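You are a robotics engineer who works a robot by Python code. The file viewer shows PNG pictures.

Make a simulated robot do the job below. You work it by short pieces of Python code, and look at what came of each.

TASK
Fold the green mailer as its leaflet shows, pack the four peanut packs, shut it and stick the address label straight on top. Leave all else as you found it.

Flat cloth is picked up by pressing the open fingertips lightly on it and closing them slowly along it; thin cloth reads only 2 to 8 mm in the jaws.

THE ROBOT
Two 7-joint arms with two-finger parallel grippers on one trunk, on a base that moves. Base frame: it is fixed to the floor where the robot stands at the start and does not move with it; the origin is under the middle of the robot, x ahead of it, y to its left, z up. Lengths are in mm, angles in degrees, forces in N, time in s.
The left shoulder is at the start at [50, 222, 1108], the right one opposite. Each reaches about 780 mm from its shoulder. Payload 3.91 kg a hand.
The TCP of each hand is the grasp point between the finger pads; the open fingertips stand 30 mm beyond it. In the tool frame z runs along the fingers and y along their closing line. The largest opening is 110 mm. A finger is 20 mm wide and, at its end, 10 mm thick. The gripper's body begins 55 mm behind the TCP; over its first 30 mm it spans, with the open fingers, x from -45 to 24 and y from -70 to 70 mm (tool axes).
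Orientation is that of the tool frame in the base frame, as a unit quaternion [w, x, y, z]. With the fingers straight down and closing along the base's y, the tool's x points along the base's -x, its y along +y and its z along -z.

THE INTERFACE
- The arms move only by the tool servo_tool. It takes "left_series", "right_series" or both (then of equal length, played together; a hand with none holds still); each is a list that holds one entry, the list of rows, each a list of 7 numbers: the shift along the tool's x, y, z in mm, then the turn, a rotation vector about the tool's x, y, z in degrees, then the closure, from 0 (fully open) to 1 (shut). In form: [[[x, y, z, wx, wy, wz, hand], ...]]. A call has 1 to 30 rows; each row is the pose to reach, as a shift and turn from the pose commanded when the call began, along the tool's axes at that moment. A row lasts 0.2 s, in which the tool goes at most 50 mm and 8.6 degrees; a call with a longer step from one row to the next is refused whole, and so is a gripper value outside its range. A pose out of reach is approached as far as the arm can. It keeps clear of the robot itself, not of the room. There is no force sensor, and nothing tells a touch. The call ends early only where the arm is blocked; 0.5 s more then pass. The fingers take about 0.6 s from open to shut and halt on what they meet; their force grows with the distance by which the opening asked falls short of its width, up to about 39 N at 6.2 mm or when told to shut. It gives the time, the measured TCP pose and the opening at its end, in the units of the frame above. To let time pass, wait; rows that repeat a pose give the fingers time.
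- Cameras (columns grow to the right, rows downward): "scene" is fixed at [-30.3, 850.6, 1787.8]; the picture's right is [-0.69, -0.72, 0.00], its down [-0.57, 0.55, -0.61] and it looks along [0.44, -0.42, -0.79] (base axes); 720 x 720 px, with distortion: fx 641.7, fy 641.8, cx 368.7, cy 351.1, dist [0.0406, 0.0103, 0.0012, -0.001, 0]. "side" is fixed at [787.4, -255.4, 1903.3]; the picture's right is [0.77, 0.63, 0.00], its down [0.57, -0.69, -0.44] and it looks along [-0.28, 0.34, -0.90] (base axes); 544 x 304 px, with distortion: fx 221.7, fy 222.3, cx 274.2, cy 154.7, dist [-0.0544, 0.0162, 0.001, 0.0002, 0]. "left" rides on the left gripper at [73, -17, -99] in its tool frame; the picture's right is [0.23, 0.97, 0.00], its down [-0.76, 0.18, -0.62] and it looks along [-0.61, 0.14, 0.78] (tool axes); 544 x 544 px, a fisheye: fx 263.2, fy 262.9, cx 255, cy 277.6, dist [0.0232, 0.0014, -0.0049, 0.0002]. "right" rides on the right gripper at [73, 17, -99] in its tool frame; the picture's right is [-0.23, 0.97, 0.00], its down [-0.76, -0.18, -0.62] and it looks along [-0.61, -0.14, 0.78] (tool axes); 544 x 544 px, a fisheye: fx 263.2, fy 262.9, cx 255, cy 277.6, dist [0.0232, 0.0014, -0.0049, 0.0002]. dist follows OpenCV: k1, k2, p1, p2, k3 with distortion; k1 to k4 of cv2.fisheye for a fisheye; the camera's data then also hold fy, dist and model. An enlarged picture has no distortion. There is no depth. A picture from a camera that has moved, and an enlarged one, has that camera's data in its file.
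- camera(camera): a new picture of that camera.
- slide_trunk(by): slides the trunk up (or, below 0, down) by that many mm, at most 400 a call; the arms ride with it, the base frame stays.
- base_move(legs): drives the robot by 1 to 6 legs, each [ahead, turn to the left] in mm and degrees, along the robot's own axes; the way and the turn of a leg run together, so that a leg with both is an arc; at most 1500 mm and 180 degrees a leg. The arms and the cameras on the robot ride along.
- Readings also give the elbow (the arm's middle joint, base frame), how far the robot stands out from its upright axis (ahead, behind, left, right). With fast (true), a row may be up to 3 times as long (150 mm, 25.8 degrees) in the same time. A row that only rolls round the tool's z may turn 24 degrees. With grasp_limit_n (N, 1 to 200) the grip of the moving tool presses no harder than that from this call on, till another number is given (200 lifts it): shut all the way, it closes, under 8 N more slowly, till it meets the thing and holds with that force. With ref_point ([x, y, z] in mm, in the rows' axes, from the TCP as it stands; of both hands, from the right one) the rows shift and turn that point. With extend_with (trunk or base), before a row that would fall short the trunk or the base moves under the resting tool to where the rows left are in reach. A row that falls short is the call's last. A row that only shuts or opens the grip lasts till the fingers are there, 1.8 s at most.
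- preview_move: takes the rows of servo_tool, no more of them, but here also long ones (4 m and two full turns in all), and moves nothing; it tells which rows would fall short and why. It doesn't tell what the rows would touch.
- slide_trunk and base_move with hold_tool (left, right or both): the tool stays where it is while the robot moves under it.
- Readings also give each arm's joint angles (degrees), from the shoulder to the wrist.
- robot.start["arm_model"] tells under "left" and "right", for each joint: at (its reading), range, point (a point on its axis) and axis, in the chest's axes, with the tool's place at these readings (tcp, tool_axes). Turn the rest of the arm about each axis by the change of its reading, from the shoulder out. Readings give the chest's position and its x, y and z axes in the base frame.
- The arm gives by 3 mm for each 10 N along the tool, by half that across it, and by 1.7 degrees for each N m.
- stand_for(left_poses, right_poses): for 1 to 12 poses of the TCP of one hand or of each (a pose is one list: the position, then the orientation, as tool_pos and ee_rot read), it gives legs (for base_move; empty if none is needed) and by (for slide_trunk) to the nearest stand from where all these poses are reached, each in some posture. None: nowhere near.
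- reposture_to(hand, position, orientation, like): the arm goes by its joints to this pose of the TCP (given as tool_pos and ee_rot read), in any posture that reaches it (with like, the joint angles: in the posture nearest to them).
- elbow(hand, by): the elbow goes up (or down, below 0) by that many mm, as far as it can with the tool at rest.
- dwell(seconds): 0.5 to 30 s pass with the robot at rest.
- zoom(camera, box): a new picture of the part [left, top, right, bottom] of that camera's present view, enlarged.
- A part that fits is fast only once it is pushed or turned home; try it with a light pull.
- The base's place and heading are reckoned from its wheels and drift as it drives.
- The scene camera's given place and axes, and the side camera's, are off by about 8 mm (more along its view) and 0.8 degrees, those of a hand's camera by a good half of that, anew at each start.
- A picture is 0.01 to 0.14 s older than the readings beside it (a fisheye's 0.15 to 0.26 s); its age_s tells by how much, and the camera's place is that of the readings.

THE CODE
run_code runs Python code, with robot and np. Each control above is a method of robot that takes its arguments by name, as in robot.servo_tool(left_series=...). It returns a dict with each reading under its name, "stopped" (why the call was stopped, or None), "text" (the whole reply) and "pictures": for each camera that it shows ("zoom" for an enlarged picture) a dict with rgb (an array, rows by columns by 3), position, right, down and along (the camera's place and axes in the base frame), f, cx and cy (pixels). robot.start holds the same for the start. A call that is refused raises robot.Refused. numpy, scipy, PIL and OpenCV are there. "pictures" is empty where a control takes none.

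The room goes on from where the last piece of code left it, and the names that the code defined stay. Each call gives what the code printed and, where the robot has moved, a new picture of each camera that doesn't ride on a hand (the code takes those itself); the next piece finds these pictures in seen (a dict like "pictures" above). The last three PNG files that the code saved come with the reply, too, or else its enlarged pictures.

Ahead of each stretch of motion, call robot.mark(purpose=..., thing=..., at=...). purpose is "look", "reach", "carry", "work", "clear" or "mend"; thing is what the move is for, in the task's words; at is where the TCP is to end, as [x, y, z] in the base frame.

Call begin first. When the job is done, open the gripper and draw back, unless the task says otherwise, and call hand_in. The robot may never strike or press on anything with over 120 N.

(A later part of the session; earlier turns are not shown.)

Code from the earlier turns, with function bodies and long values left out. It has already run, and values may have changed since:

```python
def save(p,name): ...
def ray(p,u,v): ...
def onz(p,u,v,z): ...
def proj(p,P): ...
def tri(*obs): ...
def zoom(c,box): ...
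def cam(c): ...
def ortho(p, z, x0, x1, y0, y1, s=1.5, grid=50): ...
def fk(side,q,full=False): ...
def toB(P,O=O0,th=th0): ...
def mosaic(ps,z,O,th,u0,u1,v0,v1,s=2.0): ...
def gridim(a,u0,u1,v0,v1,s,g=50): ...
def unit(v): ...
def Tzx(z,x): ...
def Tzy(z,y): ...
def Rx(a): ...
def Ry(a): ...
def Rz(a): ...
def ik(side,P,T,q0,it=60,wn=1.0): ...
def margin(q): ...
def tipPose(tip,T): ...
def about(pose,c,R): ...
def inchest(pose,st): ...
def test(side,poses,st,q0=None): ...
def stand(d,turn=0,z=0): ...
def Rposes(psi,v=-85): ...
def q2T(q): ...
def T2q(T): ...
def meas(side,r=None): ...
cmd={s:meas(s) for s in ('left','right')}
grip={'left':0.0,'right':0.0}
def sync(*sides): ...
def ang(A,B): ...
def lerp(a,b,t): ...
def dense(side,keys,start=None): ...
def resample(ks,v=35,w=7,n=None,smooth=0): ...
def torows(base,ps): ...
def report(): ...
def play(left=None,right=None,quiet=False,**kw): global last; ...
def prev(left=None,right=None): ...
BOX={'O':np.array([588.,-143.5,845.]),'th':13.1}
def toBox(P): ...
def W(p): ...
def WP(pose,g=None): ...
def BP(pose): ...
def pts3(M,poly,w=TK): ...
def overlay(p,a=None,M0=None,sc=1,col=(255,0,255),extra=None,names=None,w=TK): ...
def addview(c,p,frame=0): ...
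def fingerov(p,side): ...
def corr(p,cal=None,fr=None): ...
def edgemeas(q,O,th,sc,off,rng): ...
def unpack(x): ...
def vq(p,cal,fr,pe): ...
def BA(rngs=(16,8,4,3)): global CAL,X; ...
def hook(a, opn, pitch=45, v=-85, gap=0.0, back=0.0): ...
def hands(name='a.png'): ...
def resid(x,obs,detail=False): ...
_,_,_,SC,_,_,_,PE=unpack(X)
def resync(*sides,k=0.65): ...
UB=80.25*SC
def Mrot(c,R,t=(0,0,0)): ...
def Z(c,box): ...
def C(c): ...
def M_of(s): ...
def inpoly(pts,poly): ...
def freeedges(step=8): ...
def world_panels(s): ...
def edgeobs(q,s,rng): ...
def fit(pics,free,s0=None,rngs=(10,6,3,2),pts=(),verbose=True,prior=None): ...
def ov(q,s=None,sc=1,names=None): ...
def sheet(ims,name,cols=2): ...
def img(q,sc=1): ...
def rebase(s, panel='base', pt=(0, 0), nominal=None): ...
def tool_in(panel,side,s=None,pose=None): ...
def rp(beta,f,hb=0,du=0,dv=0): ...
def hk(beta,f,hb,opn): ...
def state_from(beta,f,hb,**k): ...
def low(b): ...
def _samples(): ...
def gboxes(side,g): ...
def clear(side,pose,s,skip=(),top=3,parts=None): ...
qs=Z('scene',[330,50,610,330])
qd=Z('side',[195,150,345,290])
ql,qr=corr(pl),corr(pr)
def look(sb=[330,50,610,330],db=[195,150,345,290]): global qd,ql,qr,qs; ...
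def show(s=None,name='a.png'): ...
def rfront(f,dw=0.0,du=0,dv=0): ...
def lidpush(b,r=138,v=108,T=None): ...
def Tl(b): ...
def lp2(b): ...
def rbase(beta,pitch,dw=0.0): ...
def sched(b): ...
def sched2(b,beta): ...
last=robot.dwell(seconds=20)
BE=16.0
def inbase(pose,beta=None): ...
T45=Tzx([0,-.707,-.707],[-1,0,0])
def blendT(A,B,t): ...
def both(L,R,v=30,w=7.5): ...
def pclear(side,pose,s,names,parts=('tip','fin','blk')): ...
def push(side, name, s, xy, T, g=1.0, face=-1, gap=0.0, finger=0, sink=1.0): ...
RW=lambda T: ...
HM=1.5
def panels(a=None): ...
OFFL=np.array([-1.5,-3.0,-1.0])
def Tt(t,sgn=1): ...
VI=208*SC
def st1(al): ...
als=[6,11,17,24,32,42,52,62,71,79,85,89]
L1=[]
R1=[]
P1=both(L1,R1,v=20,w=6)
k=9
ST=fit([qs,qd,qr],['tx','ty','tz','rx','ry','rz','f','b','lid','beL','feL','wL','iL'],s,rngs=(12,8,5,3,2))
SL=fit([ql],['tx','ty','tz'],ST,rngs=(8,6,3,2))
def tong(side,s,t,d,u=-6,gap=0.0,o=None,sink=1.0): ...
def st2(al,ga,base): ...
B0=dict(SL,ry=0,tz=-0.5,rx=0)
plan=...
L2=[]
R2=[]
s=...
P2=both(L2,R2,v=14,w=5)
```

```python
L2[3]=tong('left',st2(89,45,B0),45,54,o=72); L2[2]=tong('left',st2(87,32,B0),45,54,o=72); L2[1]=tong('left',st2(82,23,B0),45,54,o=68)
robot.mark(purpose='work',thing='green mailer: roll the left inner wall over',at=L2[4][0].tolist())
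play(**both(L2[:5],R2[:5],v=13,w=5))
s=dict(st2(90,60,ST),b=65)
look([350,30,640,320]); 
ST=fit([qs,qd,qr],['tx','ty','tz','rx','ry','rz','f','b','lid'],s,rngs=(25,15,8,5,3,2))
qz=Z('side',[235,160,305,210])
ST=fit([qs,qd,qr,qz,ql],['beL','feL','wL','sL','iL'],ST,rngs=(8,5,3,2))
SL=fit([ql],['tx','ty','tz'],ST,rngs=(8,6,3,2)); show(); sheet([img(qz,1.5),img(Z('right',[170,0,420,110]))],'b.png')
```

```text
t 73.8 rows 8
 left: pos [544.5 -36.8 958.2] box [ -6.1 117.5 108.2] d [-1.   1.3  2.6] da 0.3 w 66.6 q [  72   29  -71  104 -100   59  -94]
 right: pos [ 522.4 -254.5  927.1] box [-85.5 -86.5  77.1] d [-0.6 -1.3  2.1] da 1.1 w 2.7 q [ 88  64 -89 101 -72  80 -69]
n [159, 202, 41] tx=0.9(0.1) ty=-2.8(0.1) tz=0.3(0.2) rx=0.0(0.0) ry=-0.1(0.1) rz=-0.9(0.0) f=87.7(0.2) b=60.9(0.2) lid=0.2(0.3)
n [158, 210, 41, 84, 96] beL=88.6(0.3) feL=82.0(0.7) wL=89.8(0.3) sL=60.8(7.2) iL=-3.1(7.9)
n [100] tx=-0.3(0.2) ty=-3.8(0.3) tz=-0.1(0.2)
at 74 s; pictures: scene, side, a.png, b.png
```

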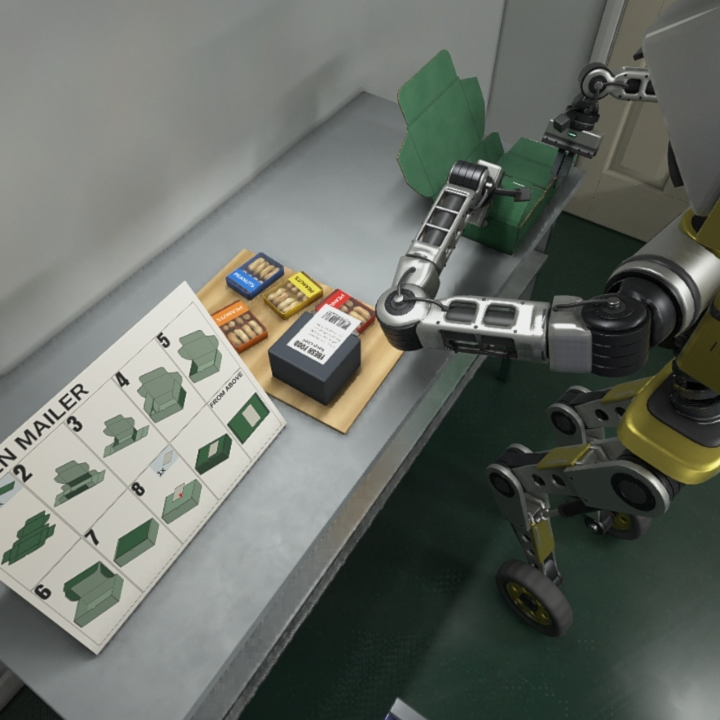

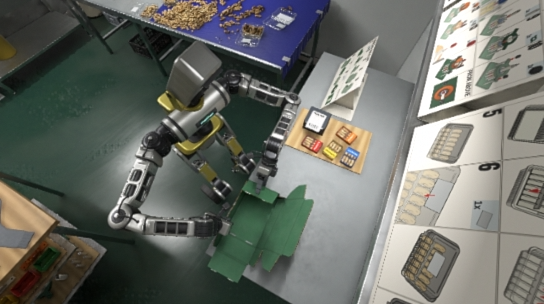

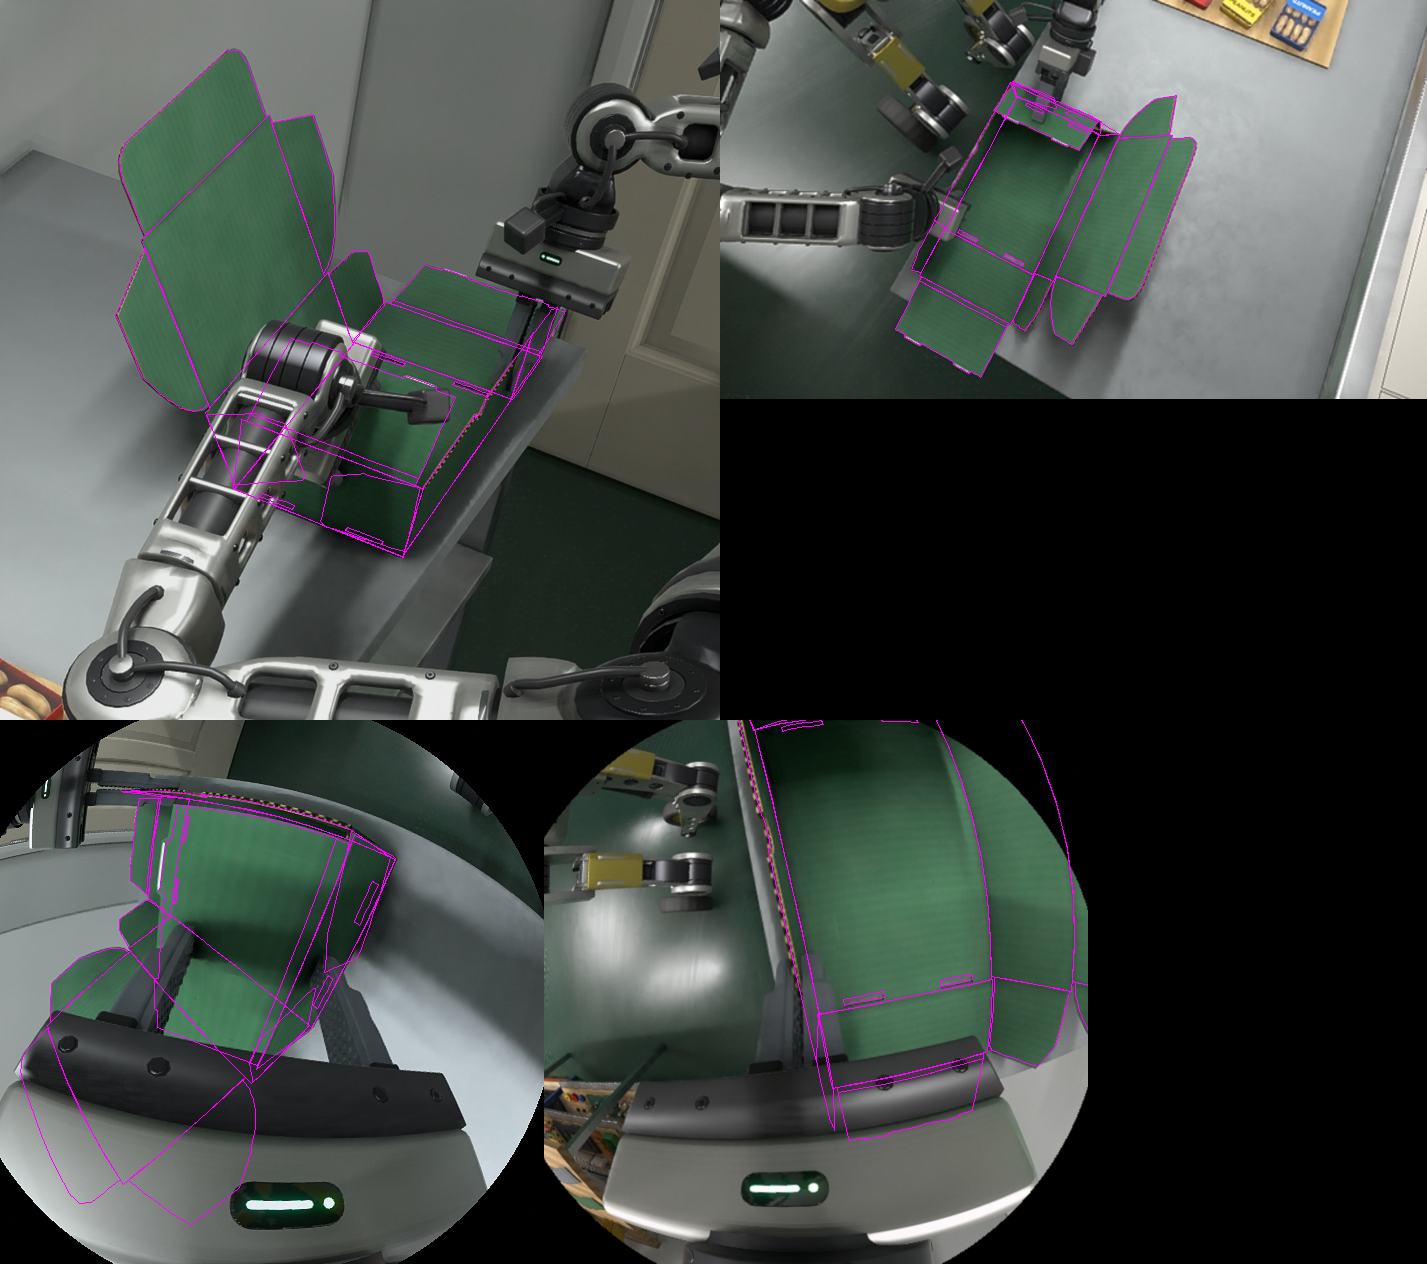

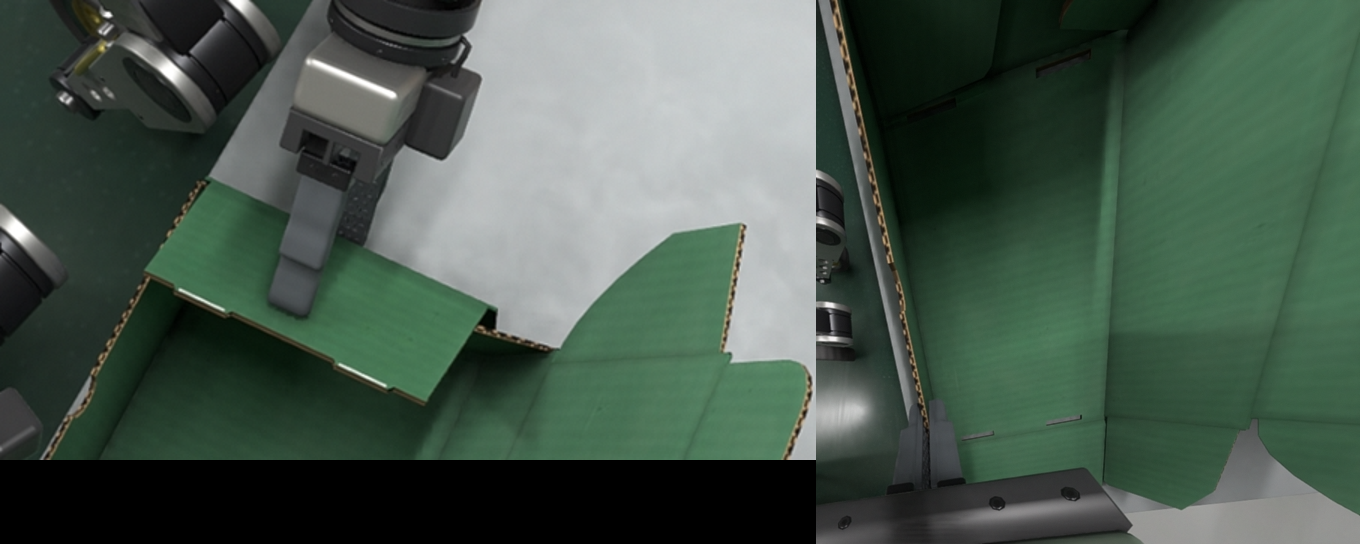

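```python
qz=Z('side',[245,178,295,206]); qy=Z('right',[300,0,420,60]); qx=Z('left',[190,280,350,400]); qw=Z('right',[200,0,330,60])
for s_,i_ in ((10,48),):
    s=dict(ST,beL=100,feL=90,sL=s_,iL=i_)
    s=fit([qz,qd,qy,qw,qr],['beL','sL','iL','wL','feL'],s,rngs=(8,5,3,2))
sheet([ov(qz,s,sc=1.5),img(qz,1.5),ov(qy,s),img(qy),ov(qx,s),img(qx)],'a.png')
```

```text
n [29, 196, 1, 1, 41] beL=106.7(1.5) sL=2.1(18.4) iL=39.8(16.9) wL=98.7(1.9) feL=91.8(0.2)
at 74 s; pictures: a.png
```

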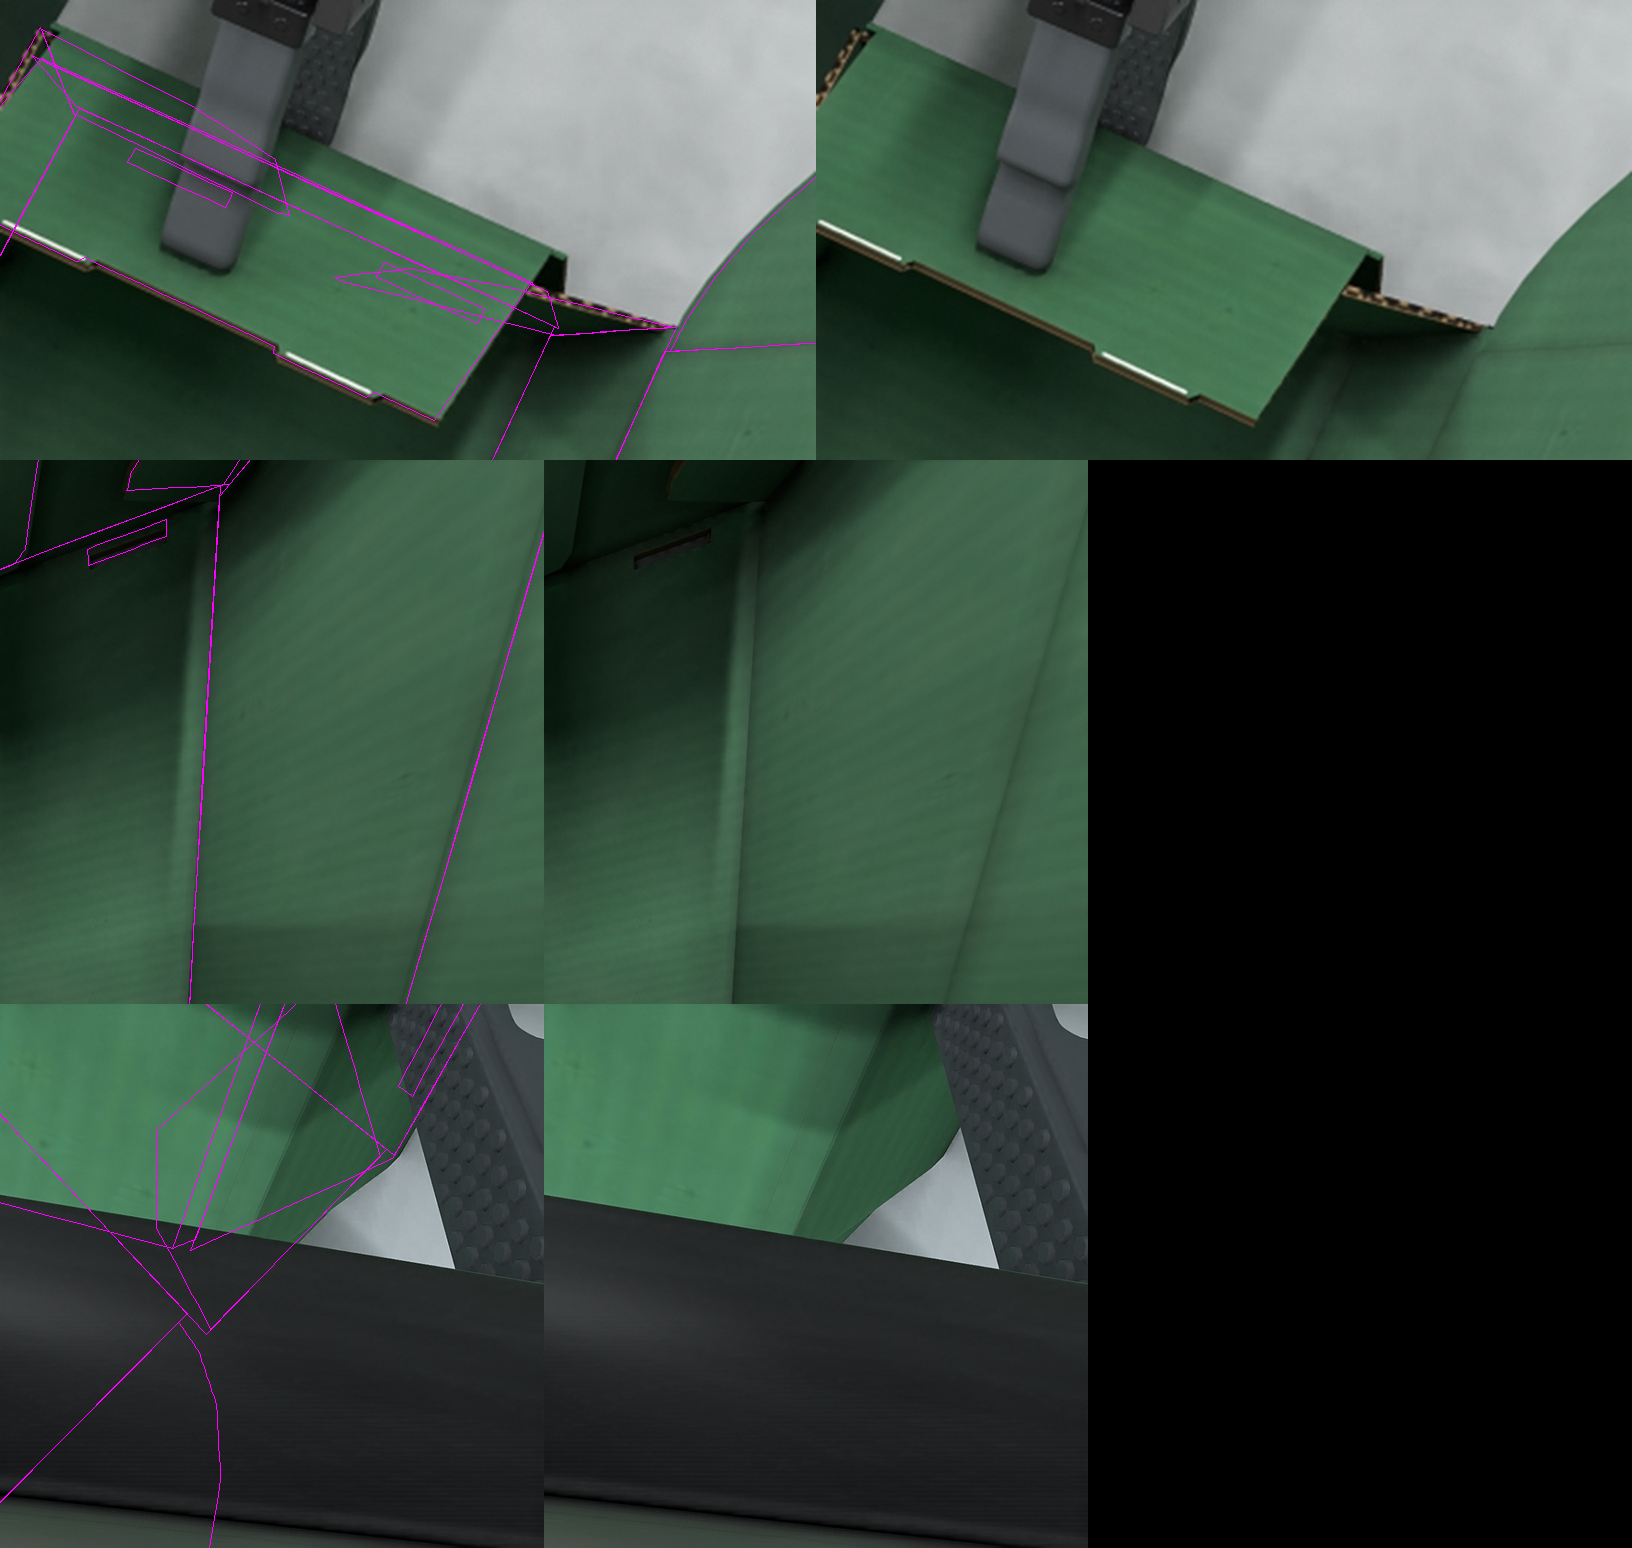

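```python
B0=dict(SL,ry=0,tz=0,rx=0,ty=-5.0,tx=-0.5)
def st3(al,ga,base,fs=0.3): return dict(base,wL=al,sL=ga*fs,iL=ga*(1-fs),feL=90,beL=90,f=89)
plan=[(81,65,45),(73,76,45),(71,87,40),(71,97,33),(72,105,27),(74,111,20)]
L3=[]
for al,ga,t in plan:
    s=st3(al,ga,B0); L=tong('left',s,t,55,gap=0.0); L3.append(L)
    print(al,ga,'o %.0f'%(110*(1-L[2])),toBox(L[0]+30*L[1][:,2]),clear('left',L,s,top=3))
robot.mark(purpose='work',thing='green mailer: roll the left inner wall down on the back ear',at=L3[-1][0].tolist())
p=resample(dense('left',L3[:4]),v=9,w=4); play(left=p)
look([350,30,640,320]); qz=Z('side',[240,168,305,208]); qy=Z('right',[270,0,420,60])
ST=fit([qs,qd,qr],['tx','ty','tz','rx','ry','rz','f','b','lid'],dict(st3(71,97,ST),b=70),rngs=(30,18,10,5,3,2))
ST=fit([qs,qd,qz,ql],['wL','iL'],ST,rngs=(8,5,3,2))
sheet([ov(qs),ov(qz,sc=1.4),ov(ql),img(qy)],'a.png')
```

```text
81 65 o 61 [ -5.1 109.2  89.6] [(-1.0, 'tip-', 'iL'), (0.0, 'tip+', 'wL'), (4.6, 'tip+', 'sL')]
73 76 o 59 [ -5.  118.   85.6] [(-1.0, 'tip-', 'iL'), (0.1, 'tip+', 'wL'), (3.8, 'tip+', 'sL')]
71 87 o 59 [ -5.  118.3  79.9] [(-0.9, 'tip-', 'iL'), (0.0, 'tip+', 'wL'), (4.3, 'tip+', 'sL')]
71 97 o 56 [ -5.1 116.3  75. ] [(-0.9, 'tip-', 'iL'), (-0.0, 'tip+', 'wL'), (2.8, 'tip+', 'sL')]
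72 105 o 54 [ -5.1 114.3  70.4] [(-0.9, 'tip-', 'iL'), (-0.0, 'tip+', 'wL'), (2.5, 'tip+', 'sL')]
74 111 o 52 [ -5.2 111.8  67.4] [(-0.8, 'tip-', 'iL'), (-0.0, 'tip+', 'wL'), (1.1, 'tip+', 'sL')]
t 75.8 rows 6
 left: pos [541.  -23.  954.2] box [ -5.8 131.7 104.2] d [-0.8 -0.9  4. ] da 0.4 w 55.7 q [ 77  27 -74 102 -98  69 -92]
 right: pos [ 522.3 -254.4  927.1] box [-85.6 -86.3  77.1] d [-0.6 -1.2  2.1] da 1.1 w 2.5 q [ 88  64 -89 101 -72  80 -69]
n [158, 176, 41] tx=0.7(0.2) ty=-2.7(0.1) tz=0.1(0.2) rx=0.0(0.0) ry=-0.1(0.1) rz=-0.9(0.0) f=87.9(0.2) b=64.2(0.3) lid=-0.1(0.3)
n [167, 199, 67, 77] wL=84.2(0.2) iL=55.4(0.6)
at 76 s; pictures: scene, side, a.png
```

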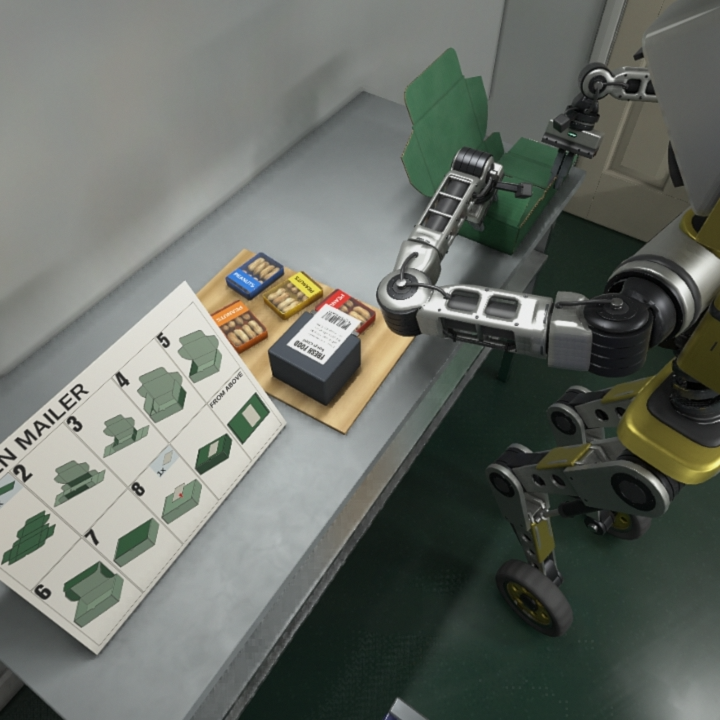

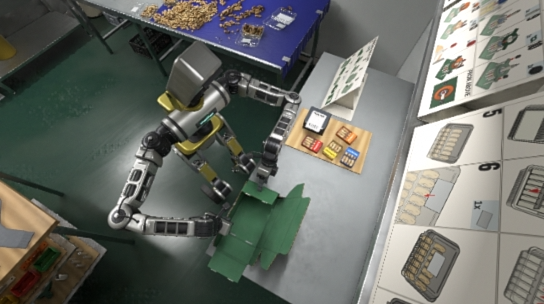

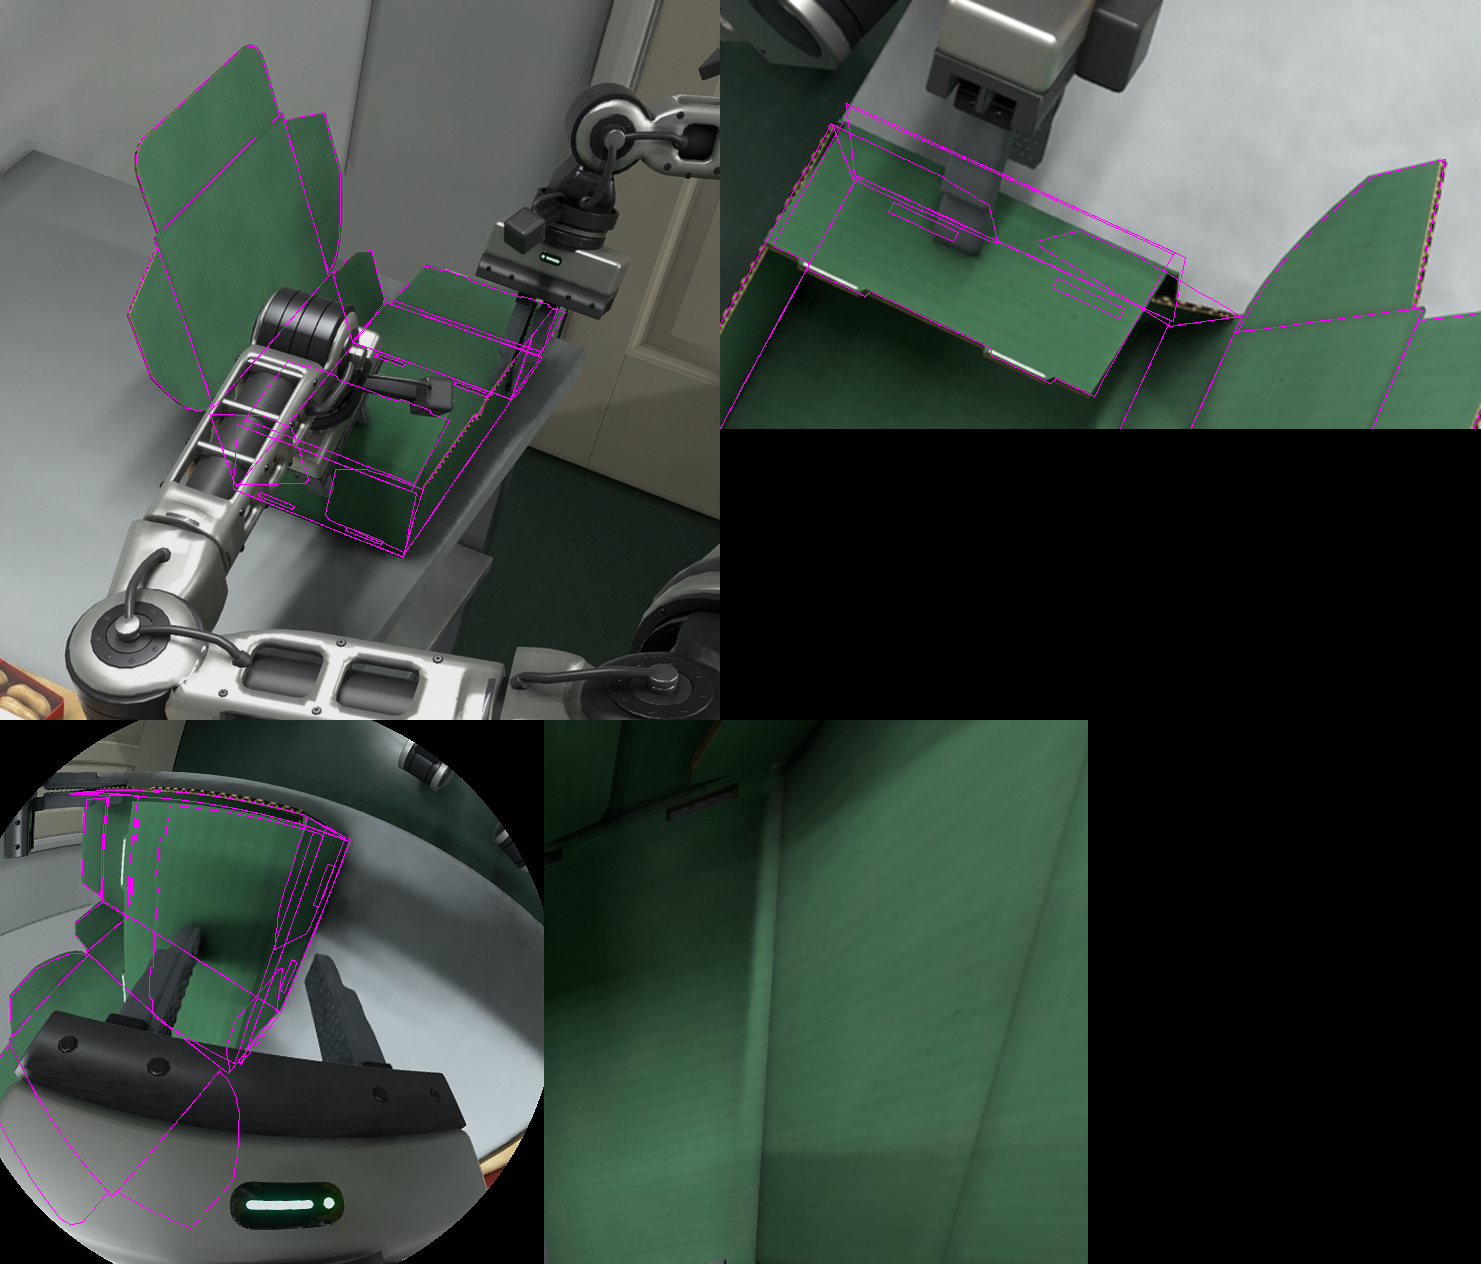

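```python
s=dict(ST,wL=90,sL=25,iL=48,beL=108)
qv=Z('left',[100,50,370,330])
s=fit([qz,qd,qs],['iL','beL'],s,rngs=(5,3,2))
for fr in (['tx','ty','tz','iL'],['tx','ty','tz','iL','sL','wL']):
    SL=fit([ql,qv],fr,dict(s,ty=-4),rngs=(5,3,2),prior=dict(wL=2))
print(tool_in('iL','left',SL)[0], clear('left',(*meas('left'),1-last['left_grip_width']/110),SL))
sheet([ov(qz,s,sc=1.5),img(qz,1.5),ov(qv,SL,sc=1.5),img(qv,1.5)],'a.png')
```

```text
n [65, 195, 161] iL=42.2(0.2) beL=108.5(1.0)
n [92, 70] tx=-0.7(0.1) ty=-5.6(0.2) tz=-0.5(0.1) iL=39.4(0.4)
n [94, 70] tx=-0.7(0.1) ty=-6.0(0.3) tz=-0.5(0.2) iL=-12.2(12.3) sL=74.3(11.0) wL=89.0(0.5)
[ -7.1 201.3 -29.8] [(2.2, 'tip-', 'iL'), (18.2, 'tip+', 'wL'), (22.0, 'tip+', 'sL')]
at 76 s; pictures: a.png
```

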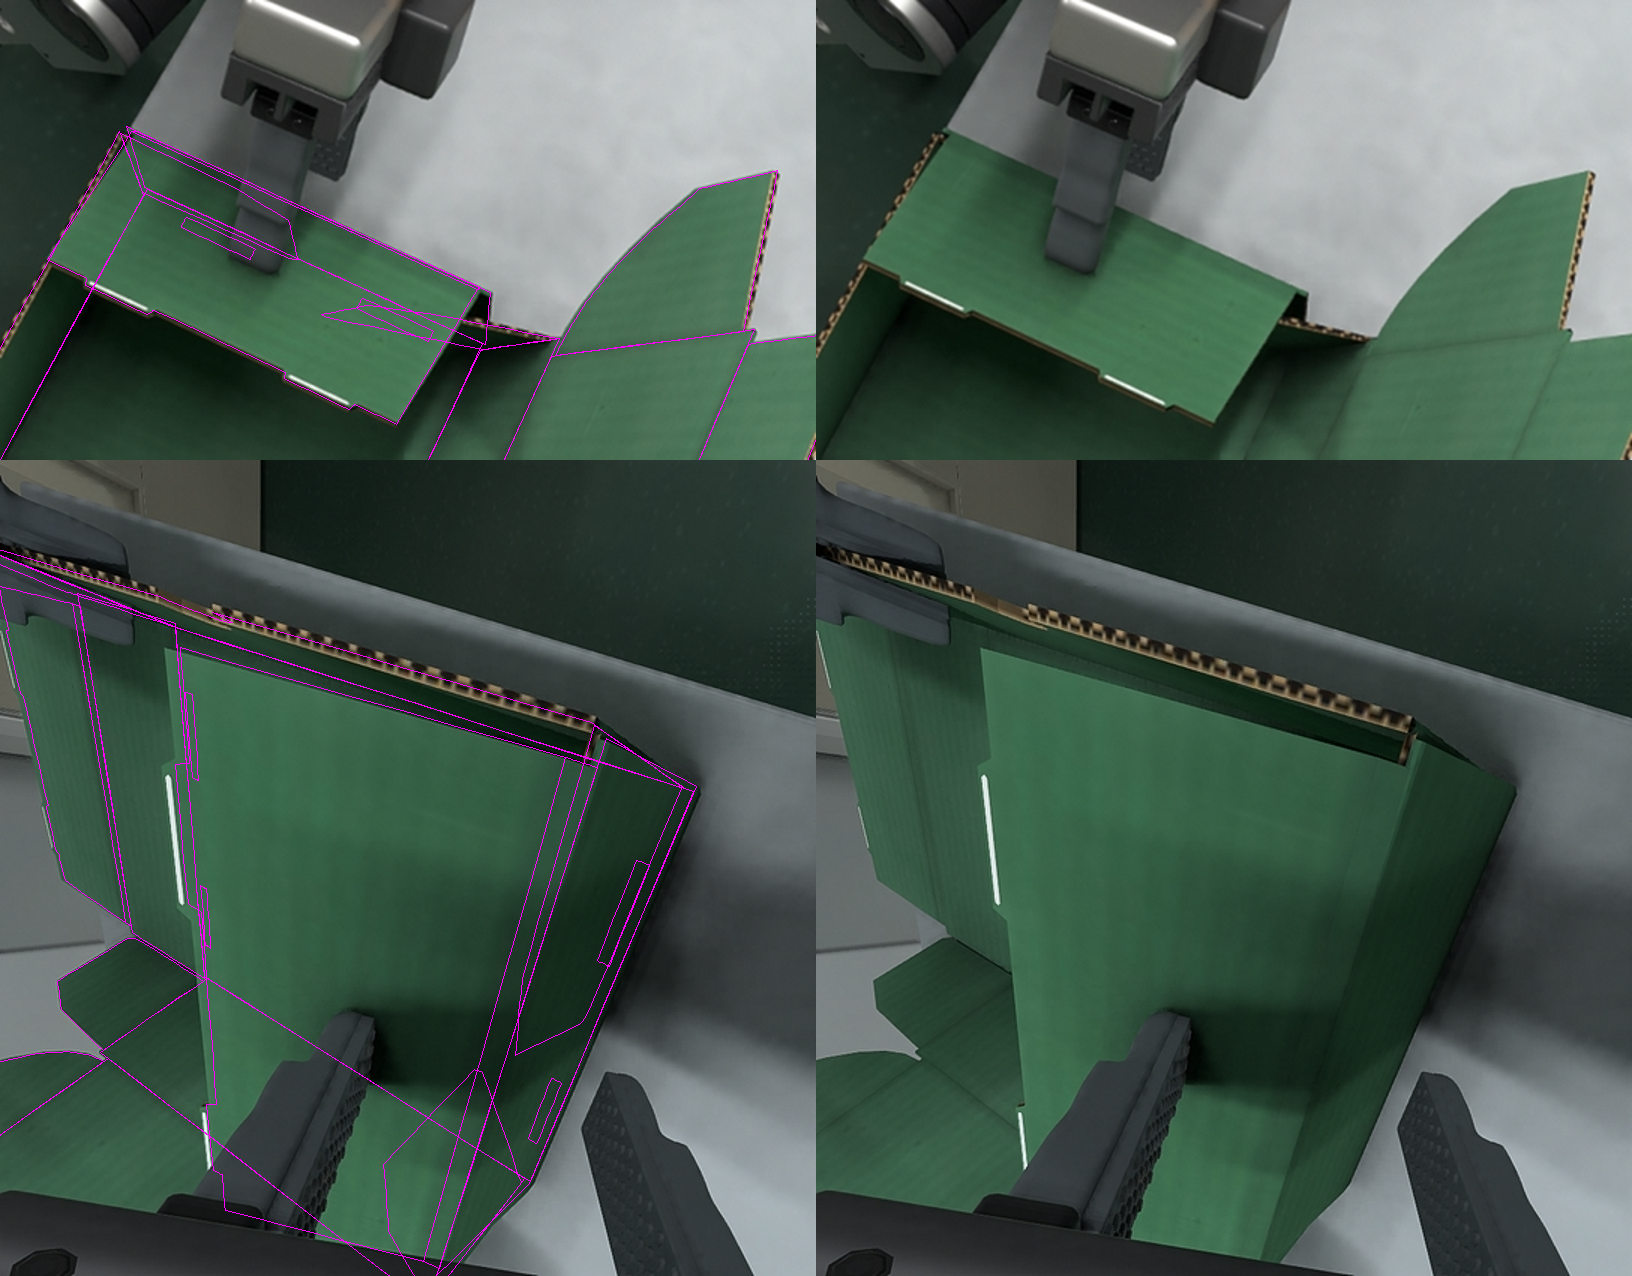

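```python
B0=dict(ST,ry=0,tz=0,rx=0,ty=-5.0,tx=-0.5)
plan=[(90,72,32,42,12),(90,79,29,49,6),(90,86,25,54,2),(90,93,20,56,1)]
L3=[]
for al,ga,t,d,gp in plan:
    s=st3(al,ga,B0,.4); L=tong('left',s,t,d,gap=gp); L3.append(L)
    print(al,ga,'o %.0f'%(110*(1-L[2])),toBox(L[0]+30*L[1][:,2]),clear('left',L,s,top=3))
robot.mark(purpose='work',thing='green mailer: roll the left inner wall down on the back ear',at=L3[-1][0].tolist())
p=resample(dense('left',L3),v=5,w=3); play(left=p)
look([350,30,640,320]); qz=Z('side',[240,168,305,208]); qy=Z('right',[270,0,420,60])
ST=fit([qs,qd,qr],['tx','ty','tz','rx','ry','rz','f','b','lid'],dict(st3(90,89,ST,.4),b=76,beL=108),rngs=(35,20,10,5,3,2))
ST=fit([qs,qd,qz],['iL','beL'],ST,rngs=(8,5,3,2))
sheet([ov(qs),ov(qz,sc=1.4),ov(ql),img(qy),img(qz,1.4)],'a.png')
```

```text
90 72 o 62 [ -5.2 106.2  78.5] [(-0.7, 'tip-', 'iL'), (12.1, 'tip+', 'wL'), (15.2, 'tip+', 'feL')]
90 79 o 62 [-5.4 99.  76.9] [(-0.9, 'tip-', 'iL'), (6.0, 'tip+', 'wL'), (9.1, 'tip+', 'feL')]
90 86 o 62 [-5.5 93.7 73.2] [(-0.5, 'tip-', 'iL'), (2.0, 'tip+', 'wL'), (4.7, 'tip+', 'feL')]
90 93 o 61 [-5.5 91.9 70. ] [(-0.8, 'tip-', 'iL'), (1.0, 'tip+', 'wL'), (3.4, 'tip+', 'feL')]
t 77.9 rows 8
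 left: pos [547.8 -46.1 957.8] box [ -5.4 107.6 107.8] d [0.1 5.5 9.6] da 1.1 w 60.0 q [ 84  16 -77  90 -96  80 -91]
 right: pos [ 520.7 -255.6  926.9] box [-87.4 -87.1  76.9] d [-2.5 -1.9  1.9] da 1.3 w 2.7 q [ 88  64 -89 101 -73  80 -69]
n [147, 196, 35] tx=0.2(0.2) ty=-4.5(0.1) tz=-0.1(0.2) rx=0.0(0.0) ry=-0.5(0.1) rz=-1.1(0.0) f=88.5(0.2) b=68.6(0.3) lid=-0.1(0.3)
n [146, 205, 80] iL=52.2(0.6) beL=89.4(0.3)
at 78 s; pictures: scene, side, a.png
```

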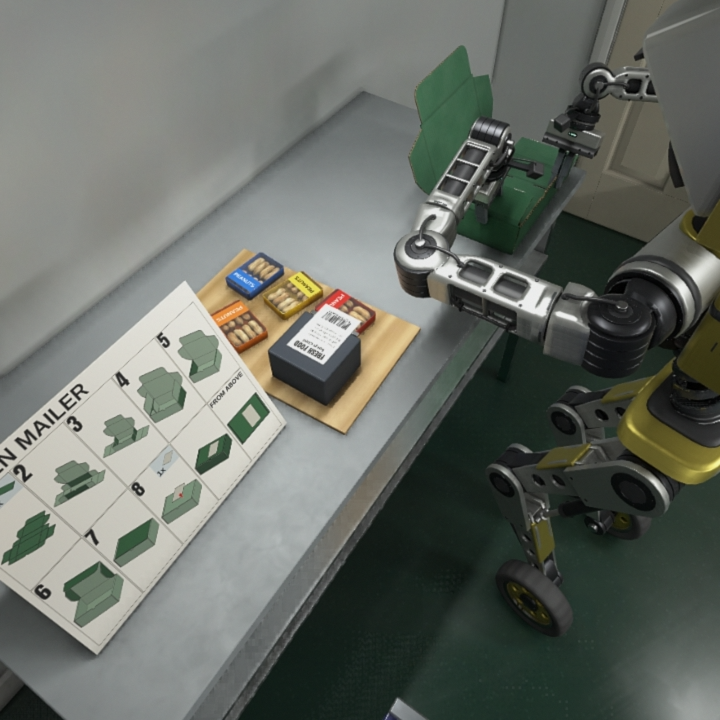

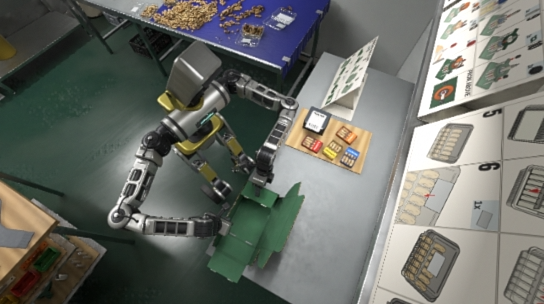

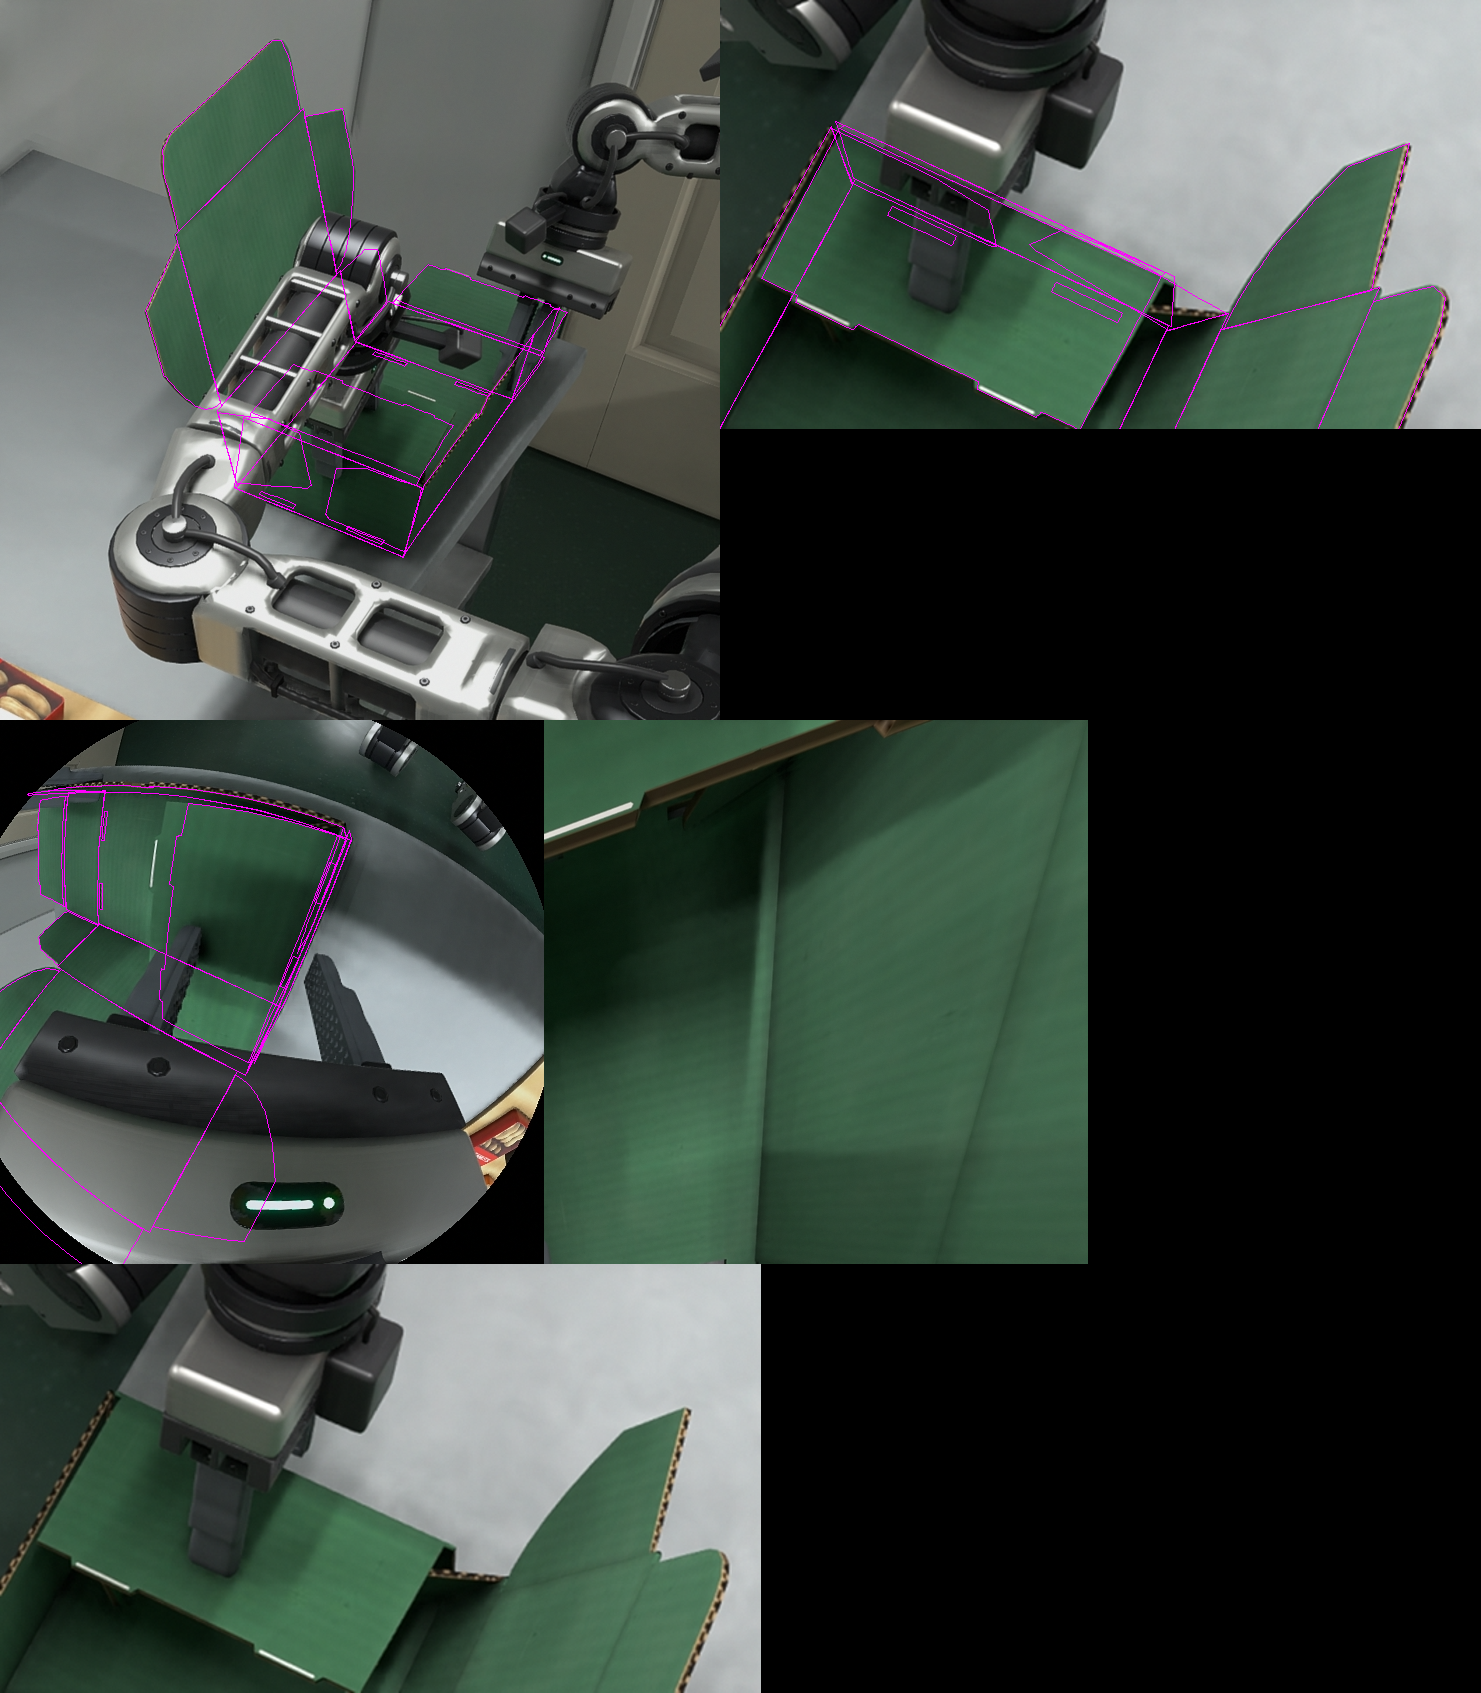

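```python
m=meas('left'); Lrel=(m[0]+Rz(BOX['th'])@np.array([0,-1.0,-2.8]),cmd['left'][1],grip['left'])
robot.mark(purpose='mend',thing='green mailer: ease the jammed inner wall',at=Lrel[0].tolist())
play(left=resample(dense('left',[Lrel]),n=2))
look([350,30,640,320]); qz=Z('side',[240,168,305,208])
ST=fit([qs,qd,qr],['tx','ty','tz','rx','ry','rz','f','b','lid'],dict(ST,beL=113,sL=35,iL=42),rngs=(10,5,3,2))
sheet([ov(qz,sc=1.4),img(qz,1.4),img(Z('left',[120,60,380,340]))],'a.png')
def standB(x,y,h,O=None,th=None):
    O=BOX['O'] if O is None else O; th=BOX['th'] if th is None else th
    b=Rz(-th)@(np.array([x,y,1106.])-O); return (b[0],b[1],h-th,b[2])
def earpinch(b,psi,v=-158,r=36,up=1):
    s,c=np.sin(np.radians(psi)),np.cos(np.radians(psi))
    T=Tzx([-s,c,0],np.array([c,s,0])*up); return about(tipPose([UB+r,v,HM],T),[UB,0,HM],Ry(-b))
On=W([12,110,0]); thn=BOX['th']-4
for x,y,h in ((181,5,0),(180,12,9)):
    st=standB(x,y,h,On,thn); print(np.round(st))
    for up,psi in ((1,33),(-1,45)):
        test('right',[('b%d'%b,earpinch(b,psi,up=up)) for b in (68,88)],st,last['right_joint angles'])
    test('left',[('now',BP(cmd['left']))],st,last['left_joint angles']); test('right',[('now',BP(cmd['right']))],st,last['right_joint angles'])
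for up,psi in ((1,33),(-1,45)):
    for b in (68,88): print(up,psi,b,clear('right',WP(earpinch(b,psi,up=up),.7),dict(ST,b=b,tx=0,ty=0,rz=0),skip=('beR',)))
```

```text
t 78.7 rows 2
 left: pos [547.7 -46.  958.3] box [ -5.5 107.7 108.3] d [-0.1  1.1  3.3] da 0.5 w 60.4 q [ 84  16 -77  90 -96  81 -91]
 right: pos [ 520.8 -255.5  926.9] box [-87.3 -87.   76.9] d [-2.4 -1.8  1.9] da 1.1 w 2.7 q [ 88  64 -89 101 -73  80 -69]
n [140, 196, 39] tx=0.6(0.2) ty=-4.5(0.1) tz=-0.1(0.2) rx=-0.0(0.0) ry=-0.2(0.1) rz=-1.2(0.0) f=87.9(0.2) b=69.4(0.3) lid=-0.5(0.3)
[-367.  119.  -11.  256.]
  r b68        err   0.0  0.0 m  15.8 [ 78  33 -88  41 -37  99 -83] wr [ 586 -352 -110] el [ 303 -370  -55]
  r b88        err   0.0  0.0 m  32.7 [ 73  48 -80  66 -42  82 -91] wr [ 534 -363  -99] el [ 256 -429  -60]
  r b68        err   0.4 79.9 m   0.0 [  65   25  -40   44  -85  115 -172] wr [ 593 -321  -77] el [ 306 -337 -102]
  r b88        err   0.2 81.7 m   0.0 [  51   33  -27   72  -88  105 -172] wr [ 529 -334  -63] el [ 257 -379 -147]
  l now        err   0.0  0.0 m  20.1 [ 91  42 -85 124 -88  74 -86] wr [343 123  28] el [286 405   6]
  r now        err   0.0  0.0 m  12.4 [ 85  61 -85 132 -82  74 -32] wr [ 327 -209   -2] el [ 211 -473  -12]
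[-366.  126.   -2.  256.]
  r b68        err   0.0  0.0 m  20.4 [ 75  52 -85  56 -36  95 -81] wr [ 524 -447 -110] el [ 241 -445  -51]
  r b88        err   0.0  0.0 m  35.4 [ 67  64 -76  75 -40  80 -91] wr [ 471 -449  -99] el [ 188 -482  -52]
  r b68        err   6.9 73.8 m   0.0 [  53   38  -26   59  -84  115 -172] wr [ 536 -419  -79] el [ 253 -397 -131]
  r b88        err   0.2 79.0 m   0.0 [  37   42  -11   82  -88  108 -172] wr [ 471 -420  -63] el [ 201 -419 -166]
  l now        err   0.0  0.0 m  29.2 [ 92  28 -87 115 -86  73 -91] wr [358  61  28] el [321 346  13]
  r now        err   0.0  0.0 m   5.2 [ 81  77 -81 139 -82  74 -32] wr [ 290 -264   -2] el [ 135 -508  -11]
1 33 68 [(16.5, 'cam', 'flR'), (17.2, 'tip+', 'table'), (18.1, 'body', 'table')]
1 33 88 [(16.5, 'cam', 'flR'), (26.6, 'tip-', 'wR'), (28.2, 'tip+', 'table')]
-1 45 68 [(13.2, 'body', 'flR'), (18.4, 'tip-', 'table'), (30.6, 'fin-', 'table')]
-1 45 88 [(13.2, 'body', 'flR'), (27.9, 'tip+', 'wR'), (29.5, 'tip-', 'table')]
at 82 s; pictures: scene, side, a.png
```

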